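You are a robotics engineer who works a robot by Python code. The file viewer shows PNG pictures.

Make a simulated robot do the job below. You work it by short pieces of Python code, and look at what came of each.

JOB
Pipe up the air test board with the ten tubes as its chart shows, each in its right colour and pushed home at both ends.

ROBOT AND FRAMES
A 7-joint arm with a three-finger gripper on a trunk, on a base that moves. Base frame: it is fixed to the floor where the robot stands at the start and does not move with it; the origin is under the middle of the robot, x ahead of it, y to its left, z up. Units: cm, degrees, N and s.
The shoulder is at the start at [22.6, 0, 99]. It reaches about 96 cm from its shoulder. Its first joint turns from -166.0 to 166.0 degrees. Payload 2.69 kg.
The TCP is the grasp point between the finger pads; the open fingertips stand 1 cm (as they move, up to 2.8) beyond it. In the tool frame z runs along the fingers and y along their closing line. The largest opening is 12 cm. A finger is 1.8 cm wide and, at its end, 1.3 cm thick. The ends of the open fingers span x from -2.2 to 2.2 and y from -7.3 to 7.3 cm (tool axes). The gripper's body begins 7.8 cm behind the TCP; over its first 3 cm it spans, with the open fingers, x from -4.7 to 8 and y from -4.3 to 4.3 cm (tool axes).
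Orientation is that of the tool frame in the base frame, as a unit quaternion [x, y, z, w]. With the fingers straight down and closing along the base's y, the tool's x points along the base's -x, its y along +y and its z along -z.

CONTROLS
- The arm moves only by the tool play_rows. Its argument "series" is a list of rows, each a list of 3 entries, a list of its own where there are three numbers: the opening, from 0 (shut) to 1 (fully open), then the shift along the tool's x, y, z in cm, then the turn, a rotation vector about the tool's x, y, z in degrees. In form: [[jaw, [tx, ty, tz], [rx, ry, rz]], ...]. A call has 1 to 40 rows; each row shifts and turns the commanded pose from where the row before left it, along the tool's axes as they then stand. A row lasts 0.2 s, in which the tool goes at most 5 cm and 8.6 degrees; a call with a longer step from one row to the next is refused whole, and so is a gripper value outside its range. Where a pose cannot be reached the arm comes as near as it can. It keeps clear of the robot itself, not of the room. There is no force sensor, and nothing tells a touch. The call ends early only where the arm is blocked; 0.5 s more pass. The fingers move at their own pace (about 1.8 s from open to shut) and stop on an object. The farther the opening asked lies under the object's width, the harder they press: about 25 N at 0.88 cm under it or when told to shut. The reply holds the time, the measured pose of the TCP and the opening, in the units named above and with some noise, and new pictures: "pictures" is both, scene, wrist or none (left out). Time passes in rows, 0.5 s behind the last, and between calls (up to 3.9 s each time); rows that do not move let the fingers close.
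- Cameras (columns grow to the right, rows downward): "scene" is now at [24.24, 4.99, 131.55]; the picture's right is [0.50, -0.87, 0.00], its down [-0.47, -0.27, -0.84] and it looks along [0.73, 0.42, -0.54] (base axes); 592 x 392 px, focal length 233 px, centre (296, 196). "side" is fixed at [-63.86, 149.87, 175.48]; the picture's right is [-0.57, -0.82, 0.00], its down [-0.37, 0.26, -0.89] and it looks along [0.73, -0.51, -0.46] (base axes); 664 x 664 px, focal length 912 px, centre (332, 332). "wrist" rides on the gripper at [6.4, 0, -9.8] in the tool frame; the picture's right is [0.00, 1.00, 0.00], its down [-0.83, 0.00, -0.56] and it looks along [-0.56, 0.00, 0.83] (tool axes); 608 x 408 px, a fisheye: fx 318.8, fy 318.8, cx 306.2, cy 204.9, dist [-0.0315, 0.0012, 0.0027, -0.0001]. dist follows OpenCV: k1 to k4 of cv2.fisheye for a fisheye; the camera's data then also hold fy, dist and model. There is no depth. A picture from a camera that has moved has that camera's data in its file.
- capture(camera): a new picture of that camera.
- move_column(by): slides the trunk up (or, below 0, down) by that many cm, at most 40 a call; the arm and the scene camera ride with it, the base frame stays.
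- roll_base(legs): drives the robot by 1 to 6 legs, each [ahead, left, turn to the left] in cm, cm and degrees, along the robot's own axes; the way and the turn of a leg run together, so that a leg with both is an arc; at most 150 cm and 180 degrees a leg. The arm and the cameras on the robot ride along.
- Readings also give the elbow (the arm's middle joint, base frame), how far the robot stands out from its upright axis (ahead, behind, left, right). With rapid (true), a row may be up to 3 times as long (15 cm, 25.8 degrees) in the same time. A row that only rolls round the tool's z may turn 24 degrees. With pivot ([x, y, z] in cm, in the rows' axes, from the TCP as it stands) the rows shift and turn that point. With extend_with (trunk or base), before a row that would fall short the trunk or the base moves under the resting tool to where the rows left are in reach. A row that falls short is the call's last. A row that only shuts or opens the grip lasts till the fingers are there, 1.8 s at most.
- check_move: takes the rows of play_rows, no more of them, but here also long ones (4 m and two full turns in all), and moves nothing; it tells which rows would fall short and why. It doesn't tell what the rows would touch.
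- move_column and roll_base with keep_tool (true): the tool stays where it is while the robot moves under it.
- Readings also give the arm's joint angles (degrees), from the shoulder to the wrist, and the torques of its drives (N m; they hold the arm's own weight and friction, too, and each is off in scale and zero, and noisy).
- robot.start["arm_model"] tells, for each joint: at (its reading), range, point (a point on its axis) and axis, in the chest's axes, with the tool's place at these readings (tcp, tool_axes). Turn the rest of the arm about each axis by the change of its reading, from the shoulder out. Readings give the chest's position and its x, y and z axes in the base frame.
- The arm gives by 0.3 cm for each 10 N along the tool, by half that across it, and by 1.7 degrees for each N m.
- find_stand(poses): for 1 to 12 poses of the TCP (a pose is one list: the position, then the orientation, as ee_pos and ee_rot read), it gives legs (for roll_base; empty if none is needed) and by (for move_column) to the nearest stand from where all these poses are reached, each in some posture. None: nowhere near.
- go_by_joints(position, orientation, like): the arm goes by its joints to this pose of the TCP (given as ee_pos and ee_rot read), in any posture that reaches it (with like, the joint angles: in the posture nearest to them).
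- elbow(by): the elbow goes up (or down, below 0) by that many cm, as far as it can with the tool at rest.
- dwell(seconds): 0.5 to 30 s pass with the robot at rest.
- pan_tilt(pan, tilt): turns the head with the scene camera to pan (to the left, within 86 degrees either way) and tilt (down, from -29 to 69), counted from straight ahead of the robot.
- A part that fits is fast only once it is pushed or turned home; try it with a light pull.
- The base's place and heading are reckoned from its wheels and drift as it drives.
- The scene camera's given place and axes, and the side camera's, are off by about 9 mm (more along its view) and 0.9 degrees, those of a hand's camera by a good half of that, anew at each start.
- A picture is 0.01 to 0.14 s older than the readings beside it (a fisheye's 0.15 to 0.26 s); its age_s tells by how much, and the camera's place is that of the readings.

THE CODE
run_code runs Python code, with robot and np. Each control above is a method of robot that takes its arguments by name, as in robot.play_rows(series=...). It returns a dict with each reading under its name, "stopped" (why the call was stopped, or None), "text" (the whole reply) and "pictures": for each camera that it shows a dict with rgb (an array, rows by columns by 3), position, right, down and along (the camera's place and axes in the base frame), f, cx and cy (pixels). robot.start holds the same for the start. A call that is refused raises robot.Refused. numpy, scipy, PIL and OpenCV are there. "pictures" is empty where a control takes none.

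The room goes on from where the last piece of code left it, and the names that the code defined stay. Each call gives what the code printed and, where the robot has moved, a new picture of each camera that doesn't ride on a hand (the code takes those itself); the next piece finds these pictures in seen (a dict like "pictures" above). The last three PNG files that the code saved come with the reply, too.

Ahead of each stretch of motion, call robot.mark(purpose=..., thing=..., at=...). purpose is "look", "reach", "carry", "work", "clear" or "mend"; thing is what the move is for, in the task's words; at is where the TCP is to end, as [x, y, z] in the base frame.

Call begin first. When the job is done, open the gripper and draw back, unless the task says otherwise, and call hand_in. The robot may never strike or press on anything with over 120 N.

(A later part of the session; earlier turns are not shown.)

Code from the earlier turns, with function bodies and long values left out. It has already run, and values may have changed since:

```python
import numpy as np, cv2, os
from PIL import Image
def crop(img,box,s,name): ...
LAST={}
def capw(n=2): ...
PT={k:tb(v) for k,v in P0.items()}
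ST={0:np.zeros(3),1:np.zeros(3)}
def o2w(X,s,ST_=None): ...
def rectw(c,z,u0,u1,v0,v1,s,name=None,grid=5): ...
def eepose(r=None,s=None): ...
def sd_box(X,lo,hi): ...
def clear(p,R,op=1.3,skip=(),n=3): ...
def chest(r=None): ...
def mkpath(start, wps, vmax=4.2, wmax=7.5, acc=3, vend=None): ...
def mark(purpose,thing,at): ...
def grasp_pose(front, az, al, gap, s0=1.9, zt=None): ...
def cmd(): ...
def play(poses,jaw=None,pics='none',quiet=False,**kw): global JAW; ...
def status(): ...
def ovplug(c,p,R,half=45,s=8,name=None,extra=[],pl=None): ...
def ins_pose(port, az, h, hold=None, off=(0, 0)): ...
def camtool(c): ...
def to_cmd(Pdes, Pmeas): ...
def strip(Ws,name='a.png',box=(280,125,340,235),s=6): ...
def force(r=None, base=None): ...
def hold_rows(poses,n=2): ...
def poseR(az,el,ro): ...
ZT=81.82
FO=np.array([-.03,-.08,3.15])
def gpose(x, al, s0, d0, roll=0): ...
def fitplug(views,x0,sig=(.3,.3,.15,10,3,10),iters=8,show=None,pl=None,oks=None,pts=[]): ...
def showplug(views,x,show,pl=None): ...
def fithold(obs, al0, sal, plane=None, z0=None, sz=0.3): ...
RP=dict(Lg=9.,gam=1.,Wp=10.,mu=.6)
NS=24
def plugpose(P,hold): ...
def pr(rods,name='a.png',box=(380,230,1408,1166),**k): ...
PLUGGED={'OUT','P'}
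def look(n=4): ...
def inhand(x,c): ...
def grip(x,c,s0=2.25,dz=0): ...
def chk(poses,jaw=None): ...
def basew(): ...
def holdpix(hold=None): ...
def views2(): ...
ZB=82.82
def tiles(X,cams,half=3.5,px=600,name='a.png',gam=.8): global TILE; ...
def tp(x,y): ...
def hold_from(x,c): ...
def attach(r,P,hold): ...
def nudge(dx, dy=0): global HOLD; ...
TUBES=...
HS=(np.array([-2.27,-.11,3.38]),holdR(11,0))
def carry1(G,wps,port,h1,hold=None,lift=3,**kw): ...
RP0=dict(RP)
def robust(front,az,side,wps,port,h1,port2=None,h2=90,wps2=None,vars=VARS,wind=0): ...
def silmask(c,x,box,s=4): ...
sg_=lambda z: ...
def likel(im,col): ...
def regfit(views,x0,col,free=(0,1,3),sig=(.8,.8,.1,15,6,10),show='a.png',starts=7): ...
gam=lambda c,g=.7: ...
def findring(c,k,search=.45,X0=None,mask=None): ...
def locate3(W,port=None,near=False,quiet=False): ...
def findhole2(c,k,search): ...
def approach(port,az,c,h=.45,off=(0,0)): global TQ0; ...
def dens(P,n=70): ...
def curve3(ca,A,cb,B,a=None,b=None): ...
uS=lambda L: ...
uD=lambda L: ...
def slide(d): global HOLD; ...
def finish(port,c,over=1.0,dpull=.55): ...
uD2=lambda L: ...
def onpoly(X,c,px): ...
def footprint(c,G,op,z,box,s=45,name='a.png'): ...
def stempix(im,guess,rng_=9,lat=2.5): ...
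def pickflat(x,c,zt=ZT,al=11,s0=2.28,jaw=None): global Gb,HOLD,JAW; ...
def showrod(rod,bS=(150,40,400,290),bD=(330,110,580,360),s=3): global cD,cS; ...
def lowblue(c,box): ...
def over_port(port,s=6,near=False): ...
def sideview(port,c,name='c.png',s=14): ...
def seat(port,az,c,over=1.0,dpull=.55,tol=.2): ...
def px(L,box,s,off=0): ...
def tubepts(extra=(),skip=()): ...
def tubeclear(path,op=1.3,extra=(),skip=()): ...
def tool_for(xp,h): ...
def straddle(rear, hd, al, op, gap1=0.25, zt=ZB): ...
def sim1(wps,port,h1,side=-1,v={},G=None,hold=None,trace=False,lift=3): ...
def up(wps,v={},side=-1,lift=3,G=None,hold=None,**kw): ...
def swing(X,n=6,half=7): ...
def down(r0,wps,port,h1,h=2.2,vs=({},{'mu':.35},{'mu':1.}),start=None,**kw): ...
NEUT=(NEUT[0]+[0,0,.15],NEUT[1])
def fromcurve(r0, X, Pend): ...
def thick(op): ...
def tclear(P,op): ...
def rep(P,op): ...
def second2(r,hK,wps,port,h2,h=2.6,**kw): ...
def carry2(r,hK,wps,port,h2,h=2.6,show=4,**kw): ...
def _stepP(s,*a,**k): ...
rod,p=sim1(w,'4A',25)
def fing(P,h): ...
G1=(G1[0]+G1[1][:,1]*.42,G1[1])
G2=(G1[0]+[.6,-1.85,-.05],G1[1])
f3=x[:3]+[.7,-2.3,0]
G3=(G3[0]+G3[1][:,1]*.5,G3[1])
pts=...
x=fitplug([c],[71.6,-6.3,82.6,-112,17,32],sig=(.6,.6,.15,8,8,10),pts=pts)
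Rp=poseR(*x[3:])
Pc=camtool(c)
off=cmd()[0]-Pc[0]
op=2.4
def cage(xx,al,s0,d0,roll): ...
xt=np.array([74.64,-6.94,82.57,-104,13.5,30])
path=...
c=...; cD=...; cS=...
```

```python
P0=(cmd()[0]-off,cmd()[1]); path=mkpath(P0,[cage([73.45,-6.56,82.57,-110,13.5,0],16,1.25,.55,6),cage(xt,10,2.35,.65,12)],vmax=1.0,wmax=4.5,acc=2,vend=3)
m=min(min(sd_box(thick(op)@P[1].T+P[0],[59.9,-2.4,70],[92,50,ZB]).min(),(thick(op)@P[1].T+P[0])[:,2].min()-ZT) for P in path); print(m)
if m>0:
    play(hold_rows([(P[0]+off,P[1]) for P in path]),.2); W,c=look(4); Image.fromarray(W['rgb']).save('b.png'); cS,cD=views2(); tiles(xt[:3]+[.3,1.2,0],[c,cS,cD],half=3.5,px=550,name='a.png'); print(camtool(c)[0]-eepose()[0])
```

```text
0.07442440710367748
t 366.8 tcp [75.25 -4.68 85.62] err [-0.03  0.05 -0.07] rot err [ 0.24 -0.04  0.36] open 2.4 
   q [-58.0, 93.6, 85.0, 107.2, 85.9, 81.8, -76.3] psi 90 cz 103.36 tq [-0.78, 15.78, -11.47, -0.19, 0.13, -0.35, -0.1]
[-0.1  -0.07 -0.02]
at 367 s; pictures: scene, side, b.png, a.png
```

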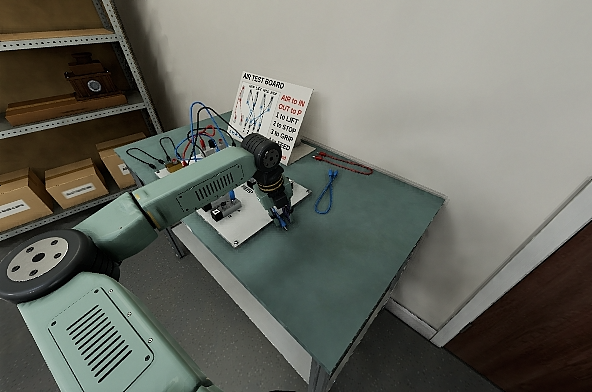

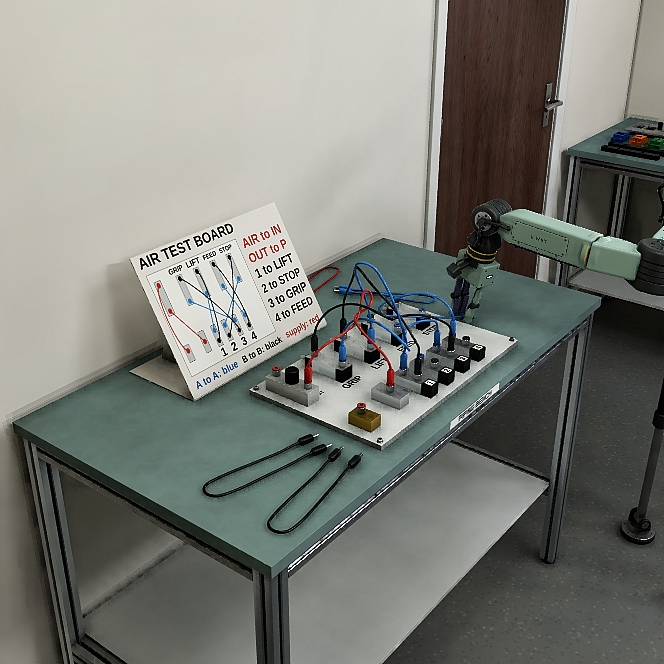

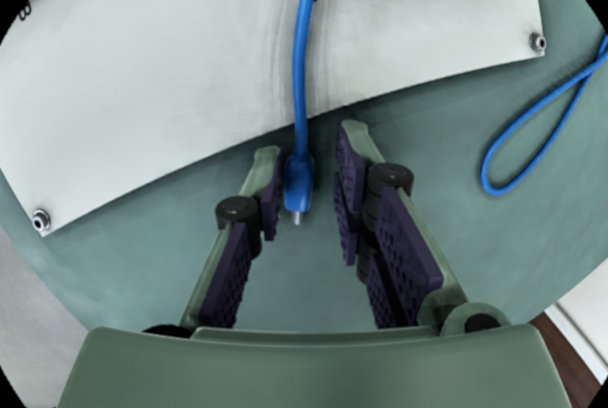

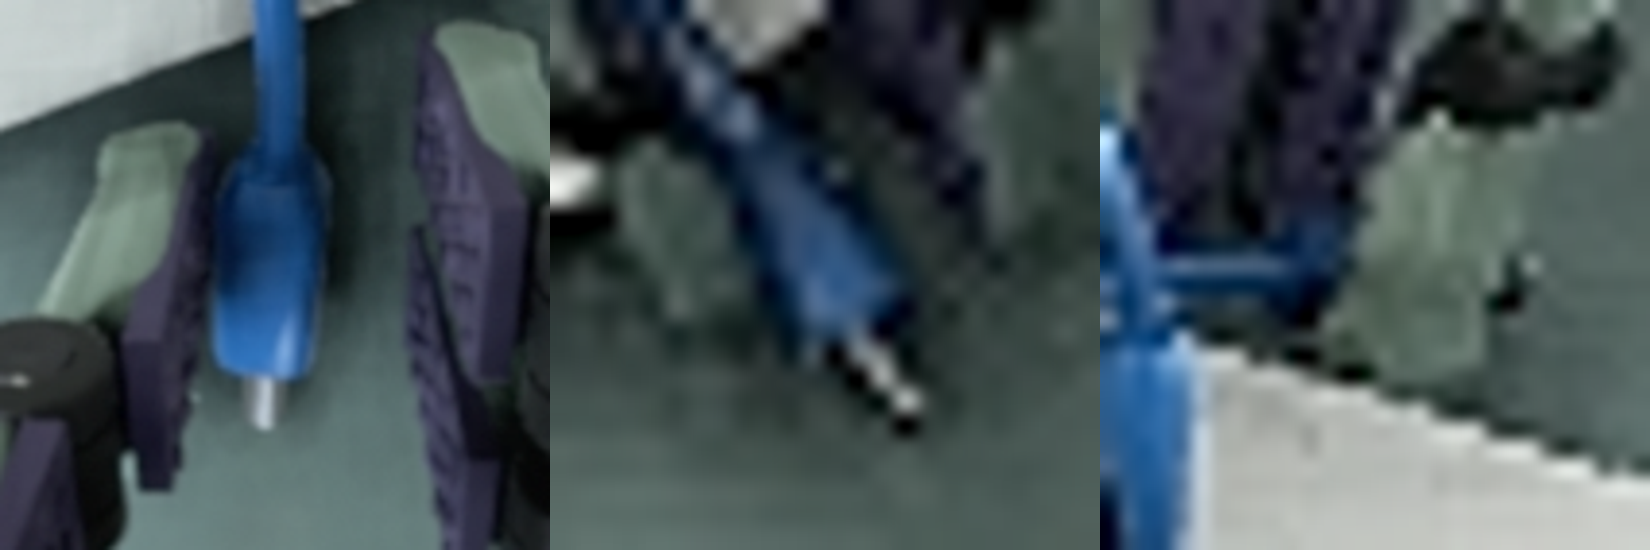

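```python
pts=[(c,tp(278,172)[1],-2.85,1.),(cS,tp(745,130)[1],-2.85,1.),(cD,tp(1305,262)[1],-2.85,.8),(c,tp(261,415)[1],1.5,1.),(cS,tp(912,412)[1],1.5,.7)]
x=fitplug([c],xt*[1,1,1,1,1,0]+[0,0,0,0,0,22],sig=(.5,.5,.12,8,6,10),pts=pts); f=inhand(x,c)
if f[2]<3.2 and 2.15<-f[0]<2.7:
    Wb,cb=grip(x,c,-f[0]-.05); Gb=cmd(); P=camtool(cb); h0=hold_from(x,cb); print(h0[0]); h0=(h0[0]*[1,0,1]+[0,-.1,0],h0[1])
    ob=stempix(cb['rgb'],holdpix(h0)['front']); print(ob,holdpix(h0)); Image.fromarray(ovplug(gam(cb),*plugpose(P,h0),55,7)).save('a.png')
```

```text
plug [  74.47   -6.54   82.68 -107.19   17.38   21.32] +- [0.02 0.06 0.08 0.79 1.27 3.46]
in hand: front [-2.1 -0.7  2.7] lean 13.3 yaw -3.4 s0 1.95
at 367 s; pictures: none, as the robot has not moved
```

```python
G=gpose(np.r_[x[:3],-105,x[4],0],10.5,2.38,.72,12); G=(G[0]+G[1][:,1]*.12,G[1]); X=thick(2.2)@G[1].T+G[0]; print('board %.2f table %.2f'%(sd_box(X,[59.9,-2.4,70],[92,50,ZB]).min(),X[:,2].min()-ZT))
Gc=to_cmd(G,camtool(c)); Gc=(Gc[0],G[1]); Gm=(Gc[0]+Gc[1][:,1]*.35,Gc[1]); mark('reach','free end of the blue tube from 4A',G[0]); play([Gm,Gm,Gc,Gc],[.2,.2,.15,0])
Wb,cb=look(4); Gb=cmd(); P=camtool(cb); h0=hold_from(x,cb); print(h0[0]); h0=(h0[0]*[1,0,1]+[0,-.1,0],h0[1])
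ob=stempix(cb['rgb'],holdpix(h0)['front']); print(ob,holdpix(h0)); Image.fromarray(ovplug(gam(cb),*plugpose(P,h0),55,7)).save('a.png')
```

```text
board 0.22 table 0.34
t 368.4 tcp [74.9  -4.25 85.79] err [ 0.03  0.13 -0.12] rot err [0.   0.38 0.08] open 1.34 
   q [-59.3, 94.3, 85.0, 109.8, 88.8, 80.4, -76.6] psi 89 cz 103.36 tq [-0.25, 15.38, -11.55, 0.19, 0.11, -0.48, -0.21]
[-2.62 -0.19  2.8 ]
{'front': array([306.1 , 218.08]), 'tip': array([306.1 , 229.33])} {'tip': array([308.35, 231.6 ]), 'front': array([308.6 , 218.08]), 'rim': array([309.13, 169.01])}
at 368 s; pictures: scene, side, a.png
```

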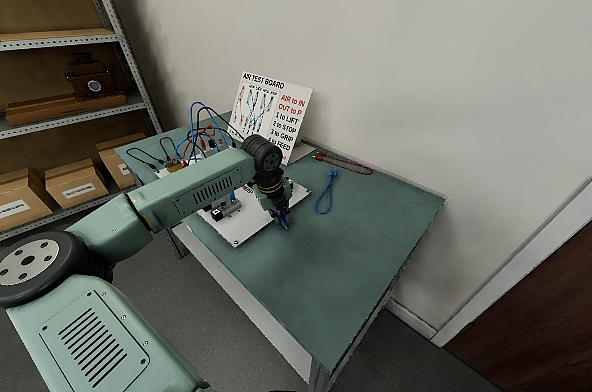

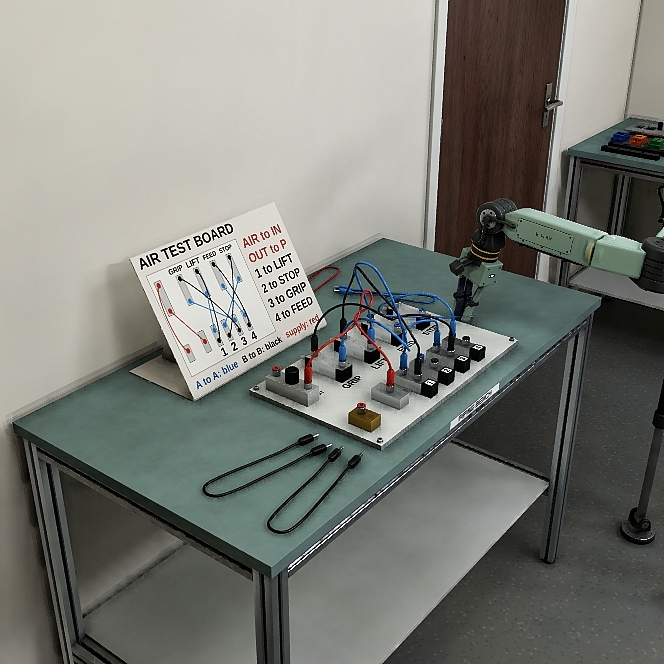

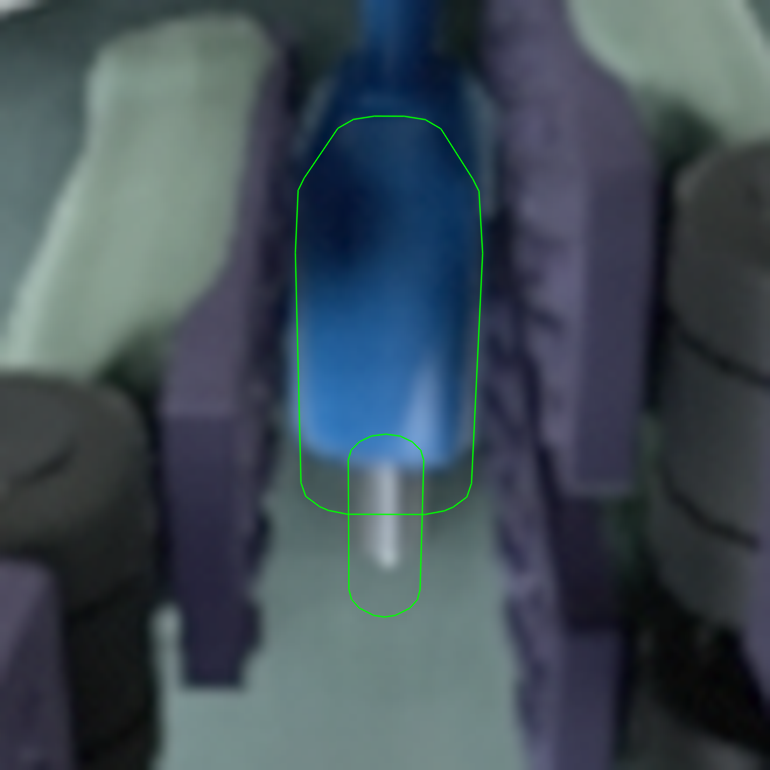

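```python
HOLD=fithold({'front':np.array([308.3,211.2]),'tip':np.array([308.1,224.8]),'rim':np.array([309.3,161.0])},10.5,1.5,z0=2.82,sz=.12); print(clear(*ins_pose('FA',90,-1.5),n=4))
r,hK=attach(rod,Gb,HOLD); print(np.round(r.pts()[:NS+1:3]).astype(int).tolist()); showrod(r,(190,120,320,250),(370,255,500,385),6)
r2,path=carry2(r,hK,[([76,-4,94],80,45),([79,5,98],88,12),([80.2,13.5,93],90,0)],'FA',90,h=2.3,show=40); print(chk(path))
```

```text
hold [-2.19 -0.11  2.81 10.88 -0.31] +- [0.07 0.01 0.11 0.67 0.31] res [ 0.29 -0.36 -0.21  0.28 -0.09  0.09  0.25 -0.1  -0.04]
[(-0.06, 'pair', 'FA'), (0.6, 'panel', 'SA'), (1.02, 'panel', 'cylS'), (1.31, 'pair', 'cylF')]
[[69, 11, 90], [73, 10, 93], [79, 10, 93], [84, 11, 93], [89, 10, 91], [87, 7, 88], [84, 4, 85], [79, 0, 84], [75, -4, 84]]
free end front [74.8 -6.2 82.9] az -105 el 18
   3 d 15 [[71, 11, 92], [77, 11, 92], [82, 12, 90], [86, 14, 86], [85, 10, 84], [82, 6, 86], [79, 2, 89], [76, -2, 92]]
(-126, 74) apex [86.  8. 84.] minz 83.1 E 3974 tw 81 [[69, 11, 90], [74, 11, 91], [77, 10, 87], [82, 10, 84], [86, 8, 84], [83, 8, 87], [78, 11, 87], [76, 15, 88], [80, 15, 90]]
  end q [ -35.  111.  118.  100.  147.   92. -121.] psi 56 min margin 2.3 max step 9 arm (12.9, 'table') err 0.01
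  rows 16 hand ((0.91, 'single', 'board'), 0) psi [89, 88, 80, 72, 65, 59, 56, 56]
  tubes {'R1': (15.0, 15, 'pair'), 'GA': (8.6, 15, 'single'), 'GB': (11.1, 15, 'single'), 'LA': (9.5, 15, 'pair'), 'LB': (10.6, 15, 'pair')}
every row is in reach
at 368 s; pictures: scene, side, a.png
```

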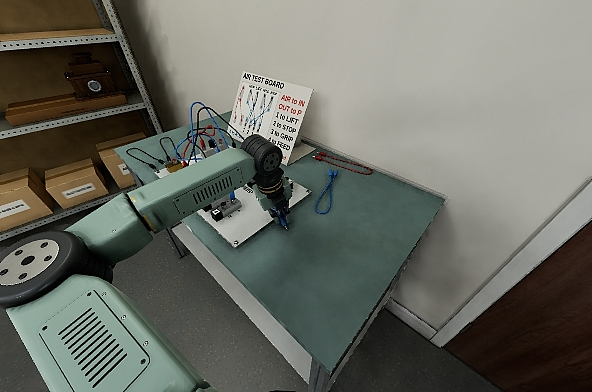

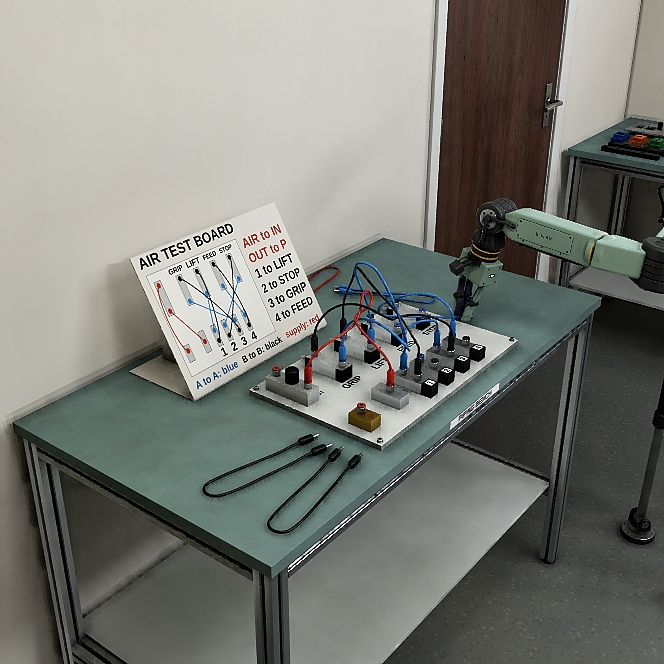

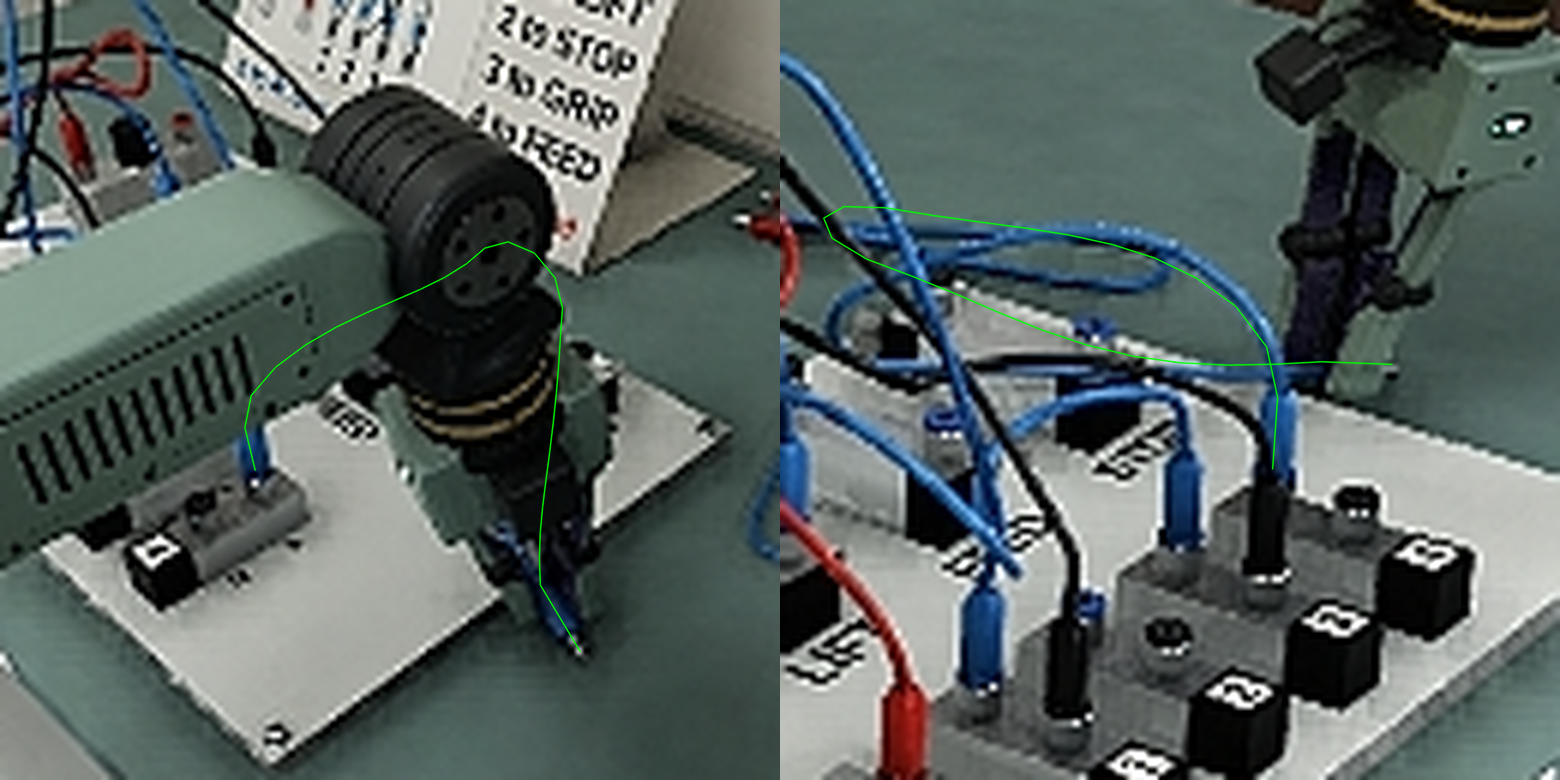

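```python
def held(f,*a,**k):
    ke=RP0['ke']; RP.update(RP0); RP['ke']=np.array([2,2.]); o=f(*a,**k); RP['ke']=ke; return o
Xc=np.array([PT['4A']+[0,0,2.85],[70.5,10.9,92.5],[74,11.3,93.8],[79,12,93],[83,13,90.5],[85,14,87.5],[84,12.5,86.3],[81.5,8.5,86.5],[78.5,3.5,85.3],[76.5,-1,84],plugpose(Gb,HOLD)[0]-plugpose(Gb,HOLD)[1][:,0]*2.85])
r0=fromcurve(rod,Xc,plugpose(Gb,HOLD)); r,hK=held(attach,r0,Gb,HOLD); print(np.round(r.pts()[:NS+1:3]).astype(int).tolist())
for w in ([([75,-6,96],78,45),([76,-2,108],85,10),([80,10,106],90,0),([80.2,15,96],90,0)],[([74,-8,95],75,30),([75,-4,104],85,-5),([80,10,101],90,-5),([80.2,15,94],90,0)],[([77,-6,96],78,50),([83,-2,110],88,20),([82,12,108],90,0),([80.2,15,96],90,0)]):
    r2,path=held(carry2,r,hK,w,'FA',90,h=2.3,show=5); print(chk(path)[:80])
```

```text
length 41.6 [(-270, 1814), (-225, 2577), (-180, 3299), (-135, 3423), (-90, 2778), (-45, 1722), (0, 844), (45, 599), (90, 1118), (135, 2159), (180, 3198), (225, 3681), (270, 3423)]
[[69, 11, 90], [73, 11, 93], [79, 11, 93], [84, 13, 91], [88, 13, 88], [85, 9, 86], [81, 5, 86], [78, 1, 85], [75, -4, 84]]
   3 d 16 [[71, 11, 93], [77, 11, 93], [82, 12, 91], [86, 13, 88], [84, 10, 86], [81, 7, 90], [78, 3, 93], [76, -2, 94]]
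   8 d 22 [[71, 11, 93], [75, 11, 97], [79, 13, 99], [85, 13, 100], [84, 9, 100], [80, 7, 103], [78, 4, 107], [76, -1, 108]]
   13 d 24 [[70, 11, 93], [72, 15, 97], [74, 19, 100], [76, 24, 101], [79, 22, 104], [78, 18, 108], [78, 15, 112], [80, 10, 113]]
   18 d 13 [[70, 12, 93], [71, 17, 96], [70, 22, 96], [69, 28, 96], [73, 29, 97], [76, 25, 99], [78, 20, 100], [80, 16, 97]]
(33, -20) apex [70. 29. 97.] minz 94.1 E 294 tw -24 [[69, 11, 90], [70, 14, 94], [71, 19, 96], [70, 24, 96], [70, 29, 97], [74, 27, 97], [77, 23, 97], [79, 18, 95], [80, 15, 90]]
  end q [ -37.  106.  113.  100.  152.   95. -116.] psi 63 min margin 0.0 max step 7 arm (12.5, 'table') err 0.01
  rows 20 hand ((0.93, 'single', 'board'), 0) psi [89, 88, 80, 71, 65, 64, 61, 62, 62, 63]
  tubes {'R1': (14.4, 17, 'pair'), 'GA': (8.6, 19, 'single'), 'GB': (11.0, 18, 'single'), 'LA': (9.5, 19, 'pair'), 'LB': (10.6, 19, 'pair')}
every row is in reach
   3 d 17 [[71, 11, 93], [77, 11, 93], [82, 12, 91], [86, 12, 88], [84, 9, 86], [81, 6, 89], [78, 2, 92], [75, -3, 93]]
   8 d 20 [[71, 10, 93], [76, 10, 96], [81, 10, 97], [86, 9, 96], [84, 6, 94], [81, 4, 98], [77, 0, 101], [75, -5, 101]]
   13 d 24 [[70, 11, 93], [74, 11, 98], [78, 13, 101], [83, 14, 103], [83, 9, 103], [79, 7, 107], [77, 3, 110], [76, -2, 110]]
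   18 d 16 [[70, 12, 93], [71, 17, 96], [70, 22, 97], [70, 28, 96], [74, 28, 98], [76, 24, 102], [78, 19, 104], [80, 15, 102]]
(35, -22) apex [70. 29. 97.] minz 94.1 E 302 tw -26 [[69, 11, 90], [70, 14, 94], [71, 19, 96], [70, 24, 96], [70, 29, 97], [74, 27, 97], [77, 23, 97], [79, 18, 95], [80, 15, 90]]
  end q [ -36.  108.  114.  100.  151.   94. -118.] psi 61 min margin 0.1 max step 6 arm (12.6, 'table') err 0.02
  rows 22 hand ((0.9, 'single', 'board'), 0) psi [89, 89, 81, 73, 64, 60, 59, 57, 58, 60, 61]
  tubes {'R1': (14.5, 19, 'pair'), 'GA': (8.6, 21, 'single'), 'GB': (11.0, 20, 'single'), 'LA': (9.5, 21, 'pair'), 'LB': (10.6, 21, 'pair')}
every row is in reach
   3 d 16 [[71, 11, 93], [77, 11, 93], [82, 13, 91], [86, 14, 88], [84, 10, 86], [81, 7, 90], [79, 3, 93], [76, -2, 94]]
   8 d 27 [[71, 11, 93], [75, 12, 97], [79, 14, 99], [84, 15, 100], [85, 11, 101], [83, 8, 106], [82, 5, 110], [82, 0, 111]]
   13 d 26 [[70, 11, 93], [71, 15, 98], [72, 19, 100], [74, 24, 102], [77, 24, 105], [77, 20, 110], [79, 17, 114], [82, 13, 114]]
   18 d 13 [[70, 12, 93], [70, 17, 95], [69, 23, 96], [68, 28, 95], [72, 29, 96], [75, 25, 98], [78, 20, 99], [80, 16, 97]]
(23, -8) apex [69. 29. 95.] minz 94.1 E 292 tw -12 [[69, 11, 90], [70, 14, 94], [70, 19, 96], [69, 24, 96], [69, 29, 95], [73, 27, 96], [76, 23, 96], [79, 18, 94], [80, 15, 90]]
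  end q [ -37.  107.  113.  100.  152.   94. -117.] psi 62 min margin 0.1 max step 8 arm (12.6, 'table') err 0.02
  rows 20 hand ((0.92, 'single', 'board'), 0) psi [89, 88, 79, 71, 67, 66, 62, 61, 62, 62]
  tubes {'R1': (14.4, 17, 'pair'), 'GA': (8.6, 19, 'single'), 'GB': (11.0, 18, 'single'), 'LA': (9.5, 19, 'pair'), 'LB': (10.6, 19, 'pair')}
every row is in reach
at 368 s; pictures: scene, side
```

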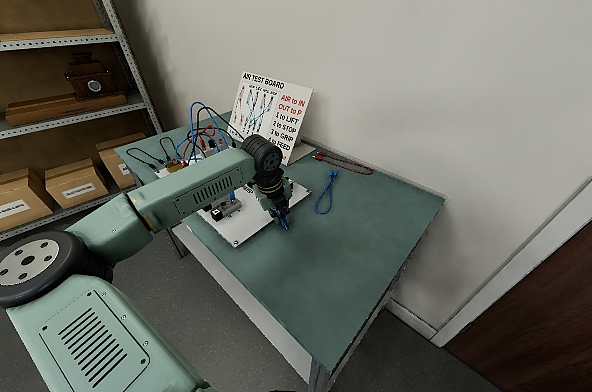

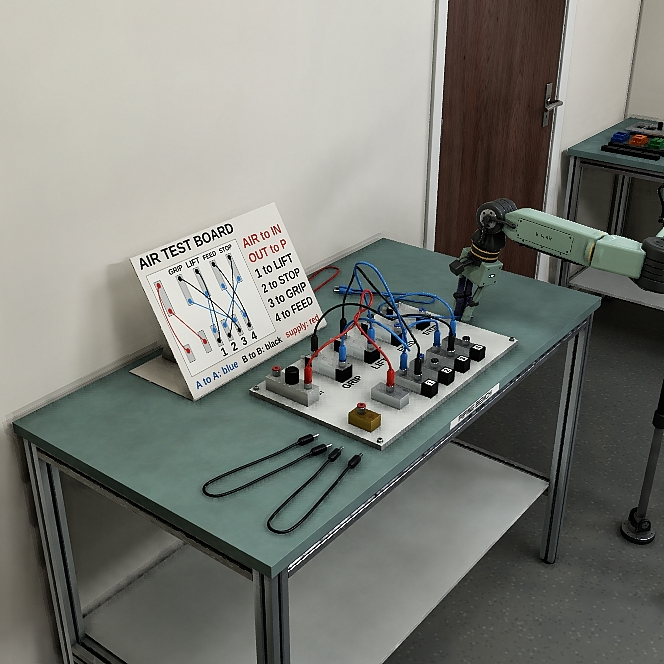

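```python
r2,path=held(carry2,r,hK,[([75,-6,96],78,45),([77,-2,106],85,10),([80.5,10,104],90,0),([80.2,15,95],90,0)],'FA',90,h=2.3,show=50); s=chk(path); print(s)
if s.startswith('every'):
    mark('carry','second end of the blue tube from 4A to FEED A',ins_pose('FA',90,-1.5)[0]); play(hold_rows(path),0); W,c=over_port('FA'); sideview('FA',c)
```

```text
3 d 16 [[71, 11, 93], [77, 11, 93], [82, 12, 91], [86, 13, 88], [84, 10, 86], [81, 7, 90], [78, 3, 93], [76, -2, 94]]
(34, -21) apex [70. 29. 97.] minz 94.1 E 296 tw -26 [[69, 11, 90], [70, 14, 94], [71, 19, 96], [70, 24, 96], [70, 29, 97], [74, 27, 97], [77, 23, 97], [79, 18, 95], [80, 15, 90]]
  end q [ -37.  108.  114.  100.  151.   94. -117.] psi 61 min margin 0.0 max step 7 arm (12.6, 'table') err 0.01
  rows 20 hand ((0.9, 'single', 'board'), 0) psi [89, 89, 80, 71, 64, 63, 60, 60, 61, 61]
  tubes {'R1': (14.5, 17, 'pair'), 'GA': (8.6, 19, 'single'), 'GB': (11.0, 18, 'single'), 'LA': (9.5, 19, 'pair'), 'LB': (10.6, 19, 'pair')}
every row is in reach
t 372.9 tcp [80.31 13.09 93.79] err [ 0.02  0.17 -0.  ] rot err [-0.17  0.32  0.09] open 1.34 
   q [-36.9, 106.7, 113.2, 99.8, 152.2, 94.2, -116.6] psi 62 cz 103.48 tq [-1.17, 18.73, -10.0, -1.91, 1.67, 0.76, -0.12]
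seen ['2A', 'FA'] corr [-0.09 -0.03  0.09  0.05  0.04  0.14] res 0.27
tip rel FA [-0.06  0.19  2.18] axis [-0.  0. -1.]
stem seen minus model {'front': array([ 0.5, -1.5]), 'tip': array([ 0.87, -1.57])}
at 373 s; pictures: scene, side, b.png, a.png, c.png
```

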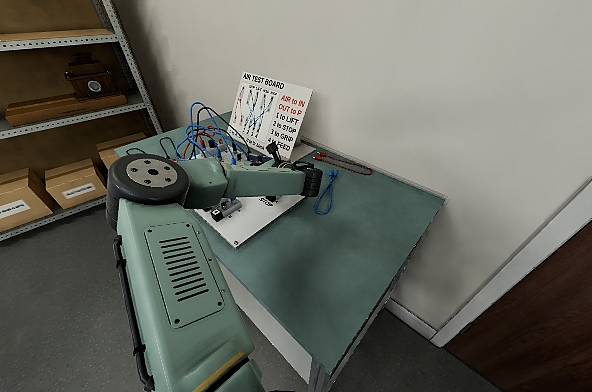

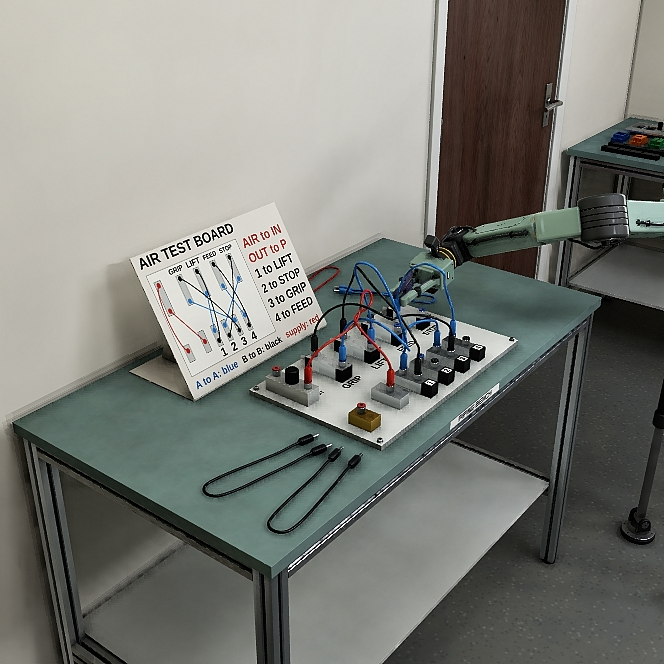

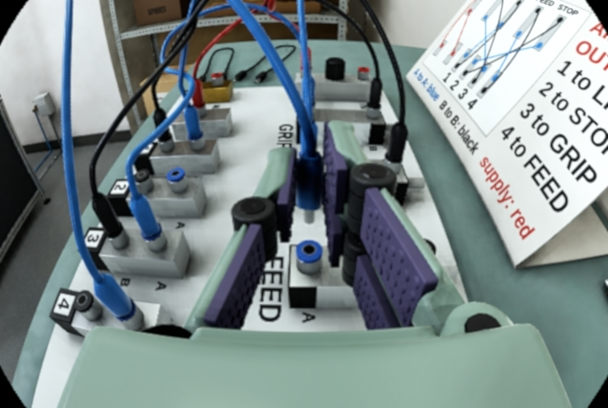

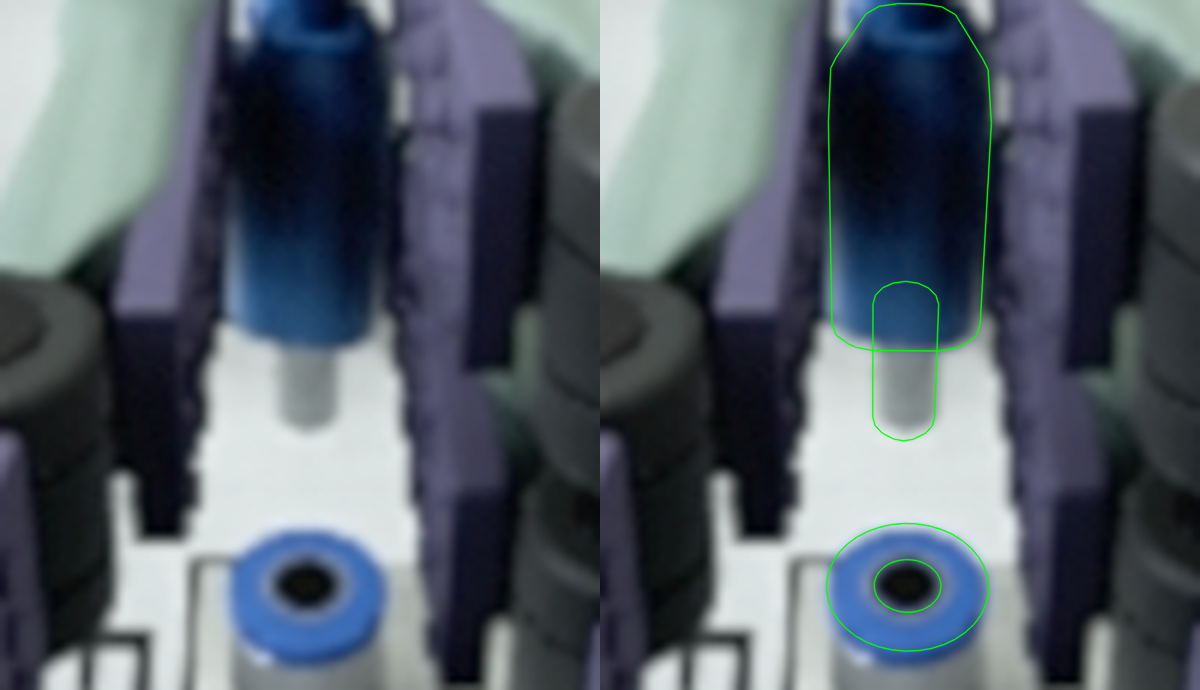

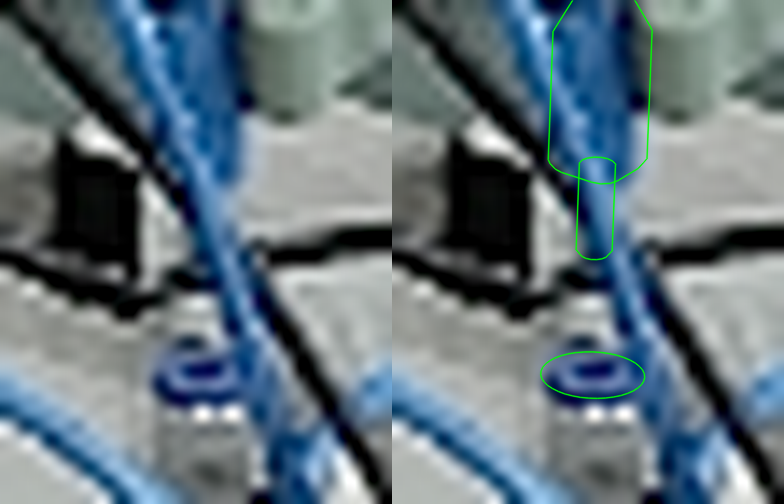

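```python
nudge(.4,-1.2); slide(-.1); mark('work','second end of the blue tube in FEED A',ins_pose('FA',90,-1.5)[0]); W,c=seat('FA',90,c,over=1.15,dpull=.45)
```

```text
HOLD [-2.2  -0.09  2.93]
home clearance [(-0.03, 'pair', 'FA'), (0.72, 'panel', 'SA'), (1.06, 'panel', 'cylS')]
  FA ncc 0.93 [ 0.12 -0.08]
seen ['2A', 'FA'] corr [-0.1  -0.2   0.19  0.06  0.05  0.06] res 0.26
tip rel FA [ 0.01 -0.05  0.22] axis [ 0. -0. -1.]
entered: F [-2.77  0.69  3.25]
pushed: F [-3.14 -1.51 20.68] ee z 90.25 err [ 0.01 -0.12  1.01]
tip rel [ 0.1  -0.26 -1.33]
pull: up 1.55 F [ 0.19 -1.8  -9.76] ee z 90.33
at 378 s; pictures: scene, side, a.png, b.png
```

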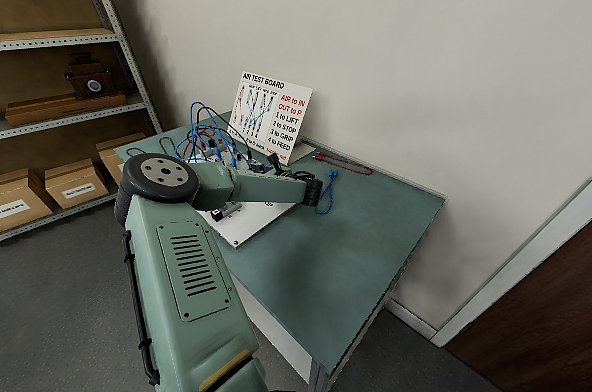

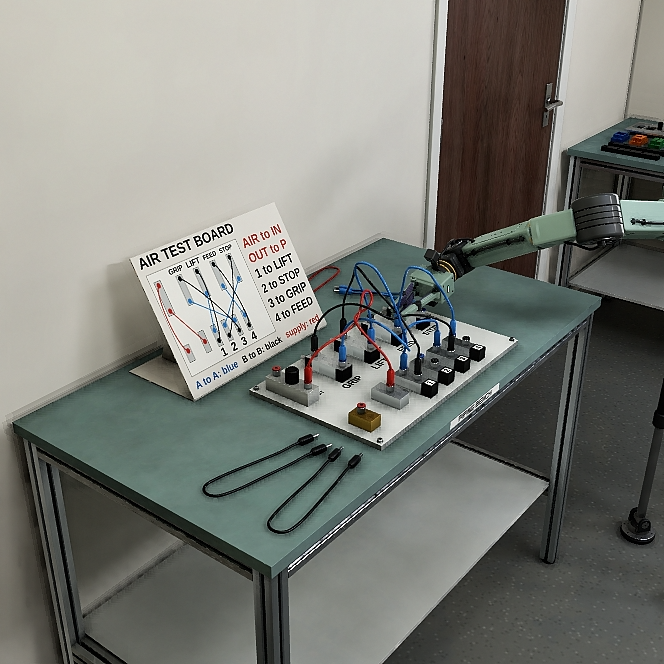

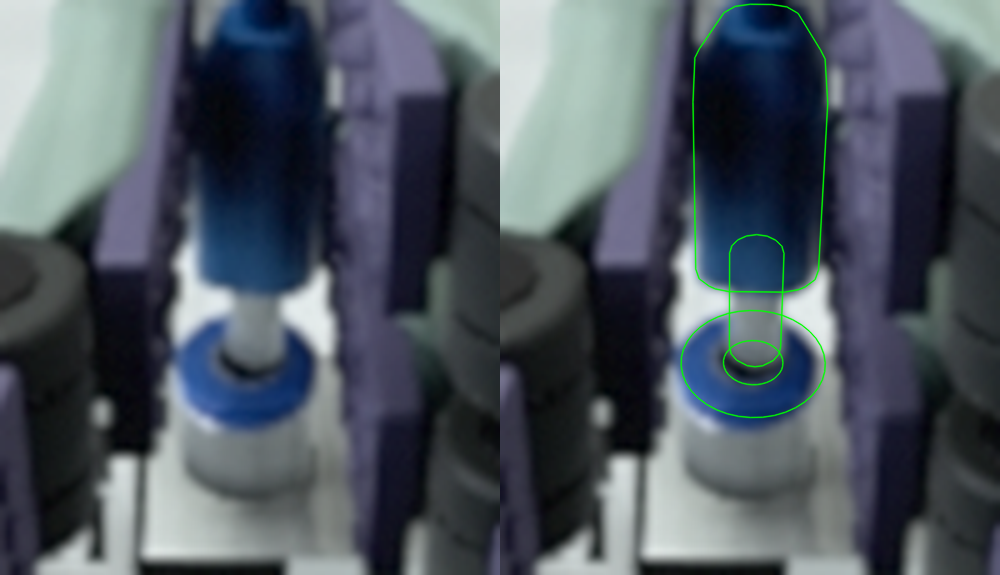

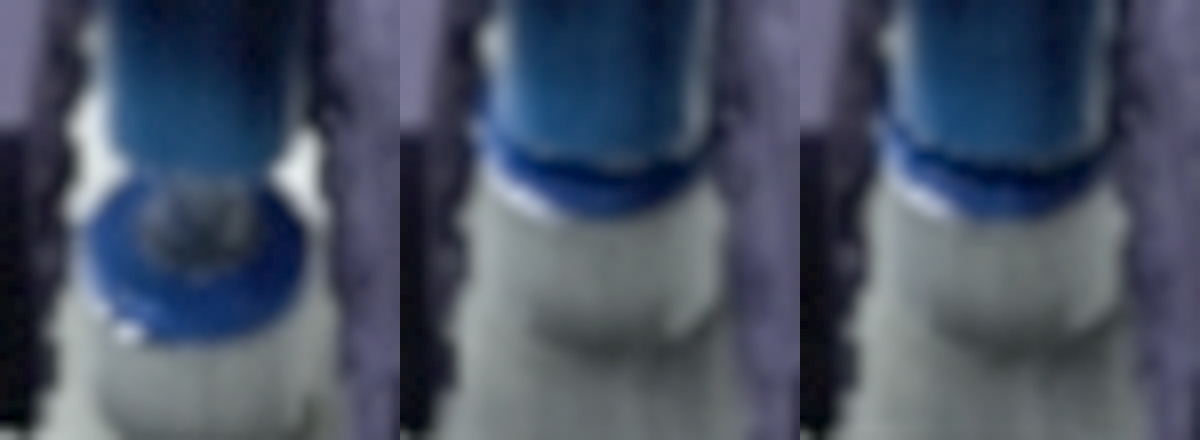

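```python
N=NEUT; N2=(N[0]+[0,0,.5],N[1]); mark('mend','second end of the blue tube in FEED A',N2[0]); play([N,N,N2,N2],[0,.15,.15,0],quiet=True); TQ1=np.array(LAST['joint torques']); W0=capw(3); e0=eepose()[0].copy(); print(LAST['opening'])
play(hold_rows([(N2[0]-[0,0,d],N2[1]) for d in(.5,.85,1.05)]),quiet=True); print(force(base=TQ1),eepose()[0]-e0); W1=capw(3); NEUT=(N2[0]-[0,0,.1],N2[1])
strip([W0,W1],'b.png',box=(283,195,333,250),s=10)
```

```text
1.34
[-2.87  0.2  15.97] [ 0.01 -0.09 -0.02]
at 381 s; pictures: scene, side, b.png
```

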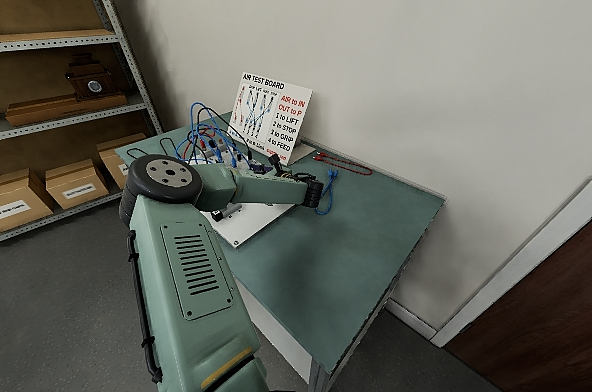

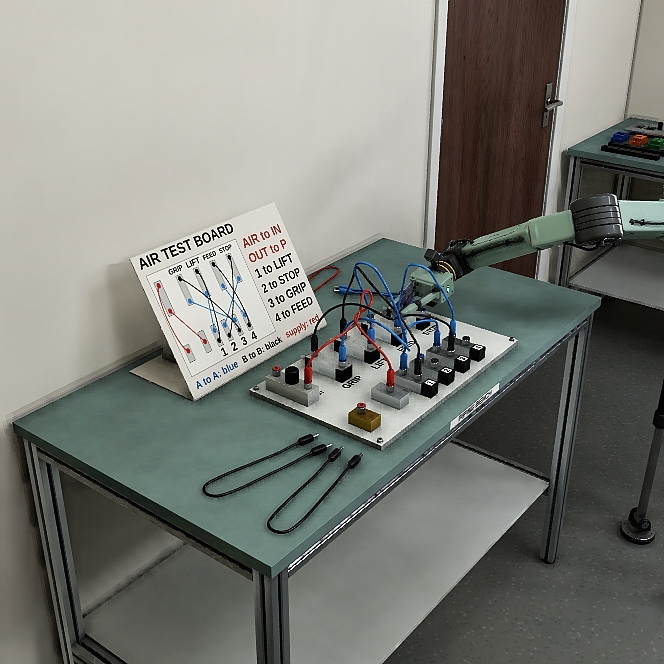

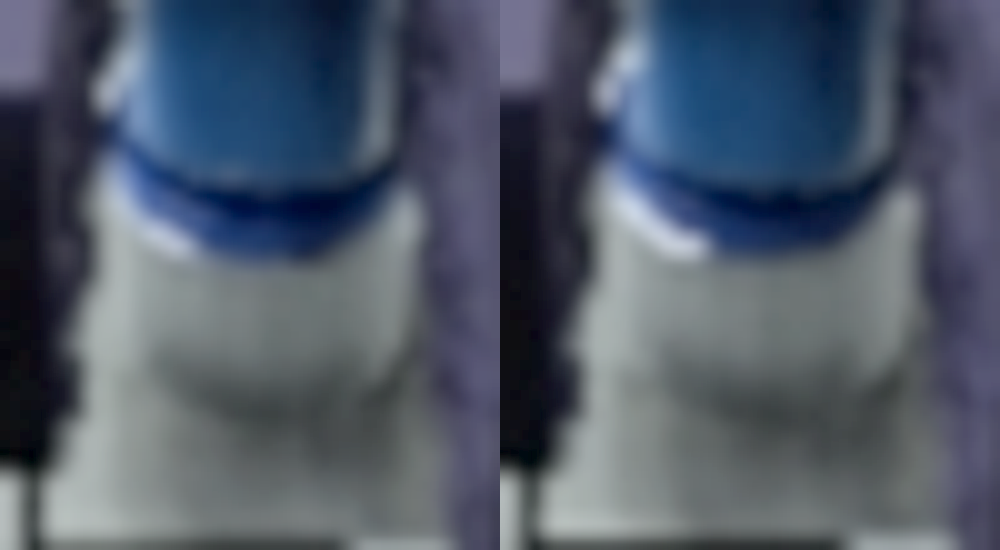

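```python
PLUGGED.add('FA')
print(ST,chest(),LAST['robot x, y, heading']); print({k:v for k,v in LAST.items() if k not in('pictures','text')})
```

```text
{0: array([-1.13,  0.97,  0.16]), 1: array([-1.71, -0.21, -0.17]), 2: array([-1.48,  1.69, -0.21])} (array([ 39.92, -42.06, 103.56]), array([[ 0.69, -0.72, -0.  ],
       [ 0.72,  0.69, -0.  ],
       [ 0.  ,  0.  ,  1.  ]])) [43.24, -49.36, 64.8]
{'stopped': None, 't': 381.0, 'ee_pos': [74.5, 35.69, 90.55], 'ee_rot': [0.447, 0.622, 0.379, -0.519], 'opening': 1.34, 'joint angles': [-34.0, 106.0, 118.7, 98.8, 152.5, 94.1, -121.7], 'joint torques': [-0.92, 12.72, -6.45, -0.51, -0.5, -1.14, -0.27], 'elbow': [51.02, 6.57, 111.56], 'trunk travel left (down, up)': [-61.1, 0.2], 'robot x, y, heading': [43.24, -49.36, 64.8], 'stands out': [93.7, 30.6, 30.6, 30.6], 'chest position': [48.84, -37.98, 103.55], 'chest axes': [[0.4293, 0.9032, 0.0014], [-0.9032, 0.4293, 0.0001], [-0.0005, -0.0013, 1.0]], 'head pan, tilt': [-3.0, 40.0], "joints allow a turn about the tool's z of": [310.0, -60.0], 'cut short': 'leg 1'}
at 381 s; pictures: none, as the robot has not moved
```

```python
G4=grasp_pose([70.9,-25.65,0],168.3,9.5,.03,2.35); w=[([70.5,-24.5,91],-6,72),([66,-11,96],10,30),([65.5,4.5,94.5],22,5)]
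for v in({'mu':.12,'mut':.1},{'mu':.05,'mut':.05},{'mu':.15,'Wp':18.,'Lg':12.5},{'mu':.15,'ky':.3}):
    r,p=sim1(w,'4A',25,v=v,G=G4,hold=HS); print('   ',np.round(r.pts()[2:NS:3]).astype(int).tolist())
cS,cD=views2(); Image.fromarray(np.hstack([rectw(gam(cD),0,-60,130,-130,170,2.7,None,20),rectw(gam(cS),0,-60,130,-130,170,2.7,None,20)])).save('a.png'); print(basew(),o2w([0,0,0],0))
```

```text
{'mu': 0.12, 'mut': 0.1} free end front [ 67.6 -10.2  82.6] az -128 el -0 (7.9, 'cam', 'SA') (-81, -3)
    [[71, 10, 93], [76, 9, 93], [81, 7, 90], [86, 6, 88], [84, 3, 84], [79, 0, 84], [75, -3, 83], [71, -7, 83]]
{'mu': 0.05, 'mut': 0.05} free end front [67.2 -4.8 82.6] az -147 el 0 (5.31, 'cam', 'SA') (-67, 19)
    [[71, 11, 93], [77, 10, 93], [82, 10, 92], [87, 9, 89], [86, 5, 86], [81, 3, 85], [76, 0, 84], [71, -2, 83]]
{'mu': 0.15, 'Wp': 18.0, 'Lg': 12.5} free end front [67.7 -4.9 82.6] az -141 el 2 (5.69, 'cam', 'SA') (-87, 17)
    [[71, 11, 93], [76, 10, 94], [81, 9, 93], [87, 9, 90], [85, 6, 87], [81, 4, 86], [76, 1, 84], [71, -2, 83]]
{'mu': 0.15, 'ky': 0.3} free end front [ 68.1 -12.   82.4] az -121 el -0 (8.69, 'cam', 'cylS') (-98, -26)
    [[71, 10, 93], [75, 7, 94], [80, 6, 91], [85, 5, 88], [83, 3, 84], [78, 0, 84], [74, -4, 83], [71, -8, 83]]
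(array([ 24.17, -58.39,   0.  ]), np.float64(46.686117042945526)) [-1.06  0.76  0.  ]
at 381 s; pictures: a.png
```

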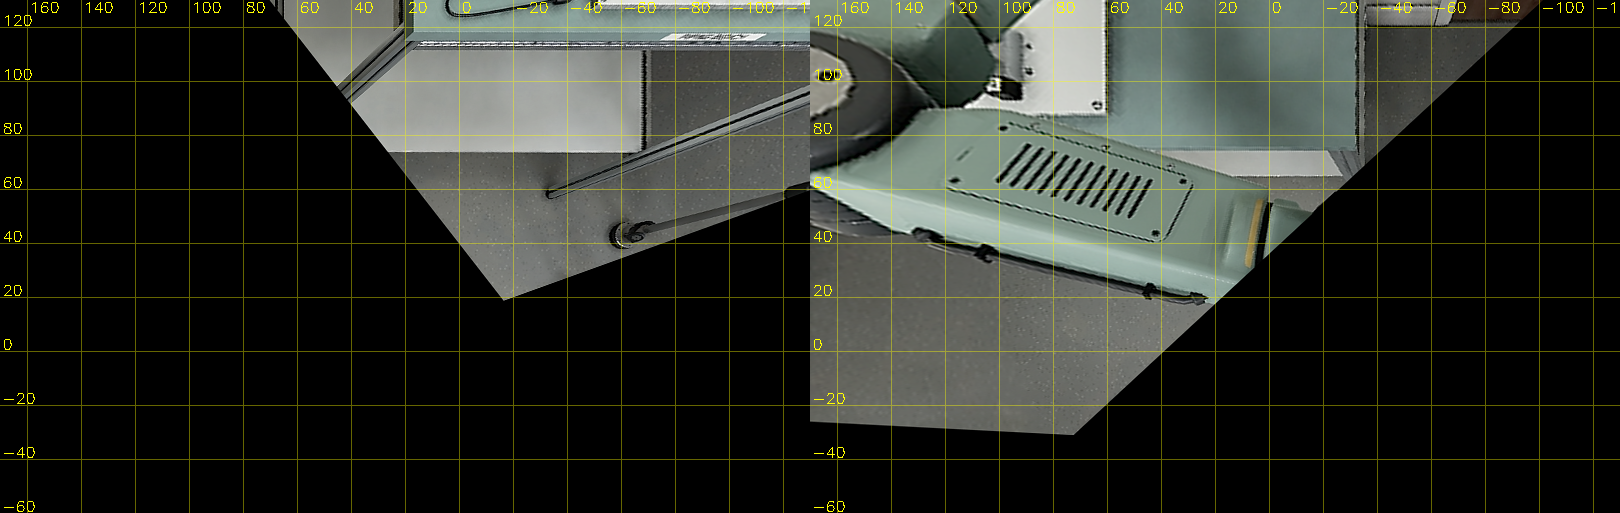

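```python
RP0.update(mu=.08,mut=.06); RP.update(RP0)
TUBES['FA']=np.array([[69.2,10.7,87],[69.4,11,92],[70,13,98],[71.5,16,104],[74,18,107],[77,18,105],[79,17,99],[80.1,15.6,93],[80.2,15.3,87]])
Gx=grasp_pose([75,-20,0],180,10,.03,2.3); R_=[]
for h1,w in [(15,[([75,-18,91],3,70),([76,-6,95],10,25)]),(45,[([75,-18,91],5,70),([77,-6,95],30,25)]),(15,[([74,-19,95],0,70),([70,-16,112],5,50),([70,-12,119],8,42),([73,-8,110],12,25),([77,0,97],15,5)]),(40,[([74,-19,95],0,70),([70,-16,112],10,50),([72,-14,119],20,42),([75,-9,110],30,25),([78,0,97],40,5)])]:
    r,p=sim1(w,'SA',h1,G=Gx,hold=HS); print('   h',h1,np.round(r.pts()[2:NS:3]).astype(int).tolist()); R_.append(r)
pr(R_,box=(560,200,1408,1166))
```

```text
{} free end front [ 77.1 -13.3  82.5] az -138 el -0 (9.3, 'cam', 'cylS') (-80, -9)
   h 15 [[82, 5, 93], [88, 4, 92], [92, 3, 89], [96, 3, 85], [94, 0, 82], [89, -3, 82], [85, -7, 82], [81, -10, 82]]
{} free end front [ 81.8 -10.4  82.5] az -125 el 0 (5.68, 'cam', 'SB') (-89, -1)
   h 45 [[82, 6, 93], [87, 7, 93], [92, 9, 90], [96, 10, 86], [95, 6, 83], [91, 2, 83], [88, -2, 83], [85, -7, 83]]
{} free end front [ 79.9 -10.6  82.5] az -134 el 0 (6.54, 'cam', 'SB') (-73, 20)
   h 15 [[82, 6, 93], [88, 6, 92], [92, 7, 89], [96, 8, 86], [96, 4, 83], [91, 0, 83], [87, -3, 83], [83, -7, 83]]
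{} free end front [83.2 -9.3 82.5] az -120 el 0 (4.91, 'cam', 'SB') (-78, 18)
   h 40 [[82, 6, 93], [87, 9, 92], [91, 11, 89], [95, 12, 85], [95, 9, 83], [92, 4, 83], [89, -1, 83], [86, -5, 83]]
at 381 s; pictures: a.png
```

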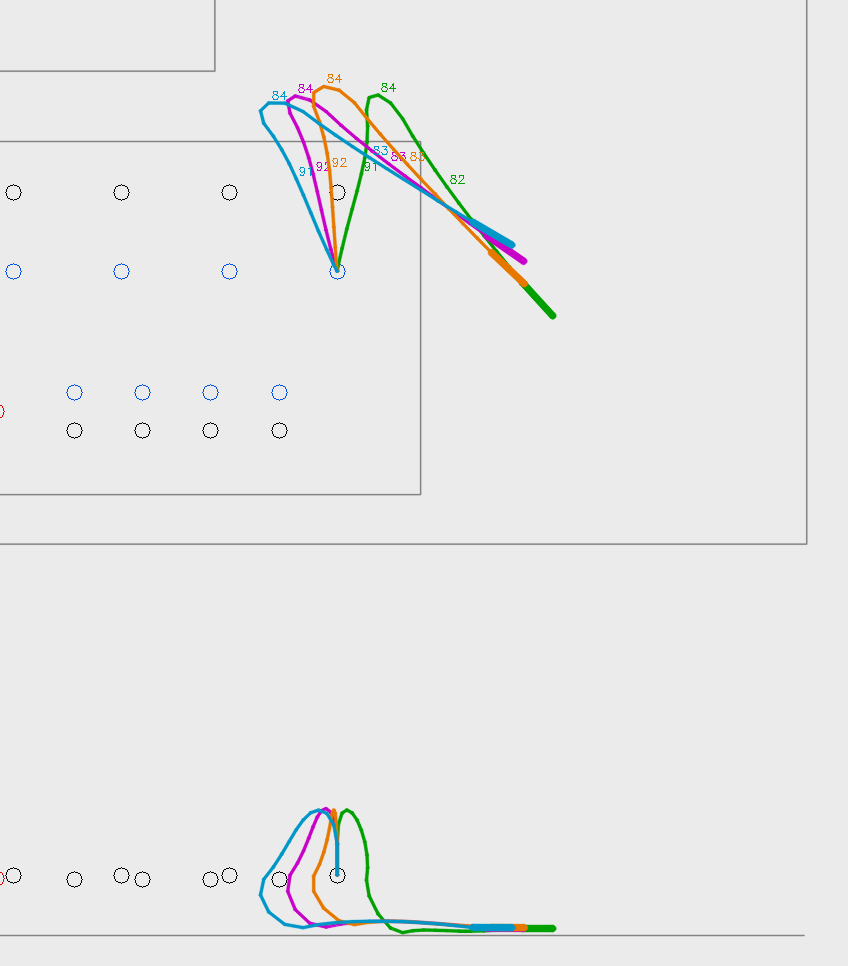

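```python
import inspect
cS,cD=views2()
Image.fromarray(cS['rgb']).resize((1480,980),Image.BICUBIC).save('a.png')
crop(cD['rgb'],(250,200,600,500),4,'b.png')
rectw(cS,ZT+.4,55,122,-38,20,14,'c.png')
status()
```

```text
t 381.0 tcp [80.33 12.73 90.55] err [0.01 0.04 0.81] rot err [-0.2   1.11  0.1 ] open 1.34 
   q [-34.0, 106.0, 118.7, 98.8, 152.5, 94.1, -121.7] psi 59 cz 103.55 tq [-0.92, 12.72, -6.45, -0.51, -0.5, -1.14, -0.27]
at 381 s; pictures: a.png, b.png, c.png
```

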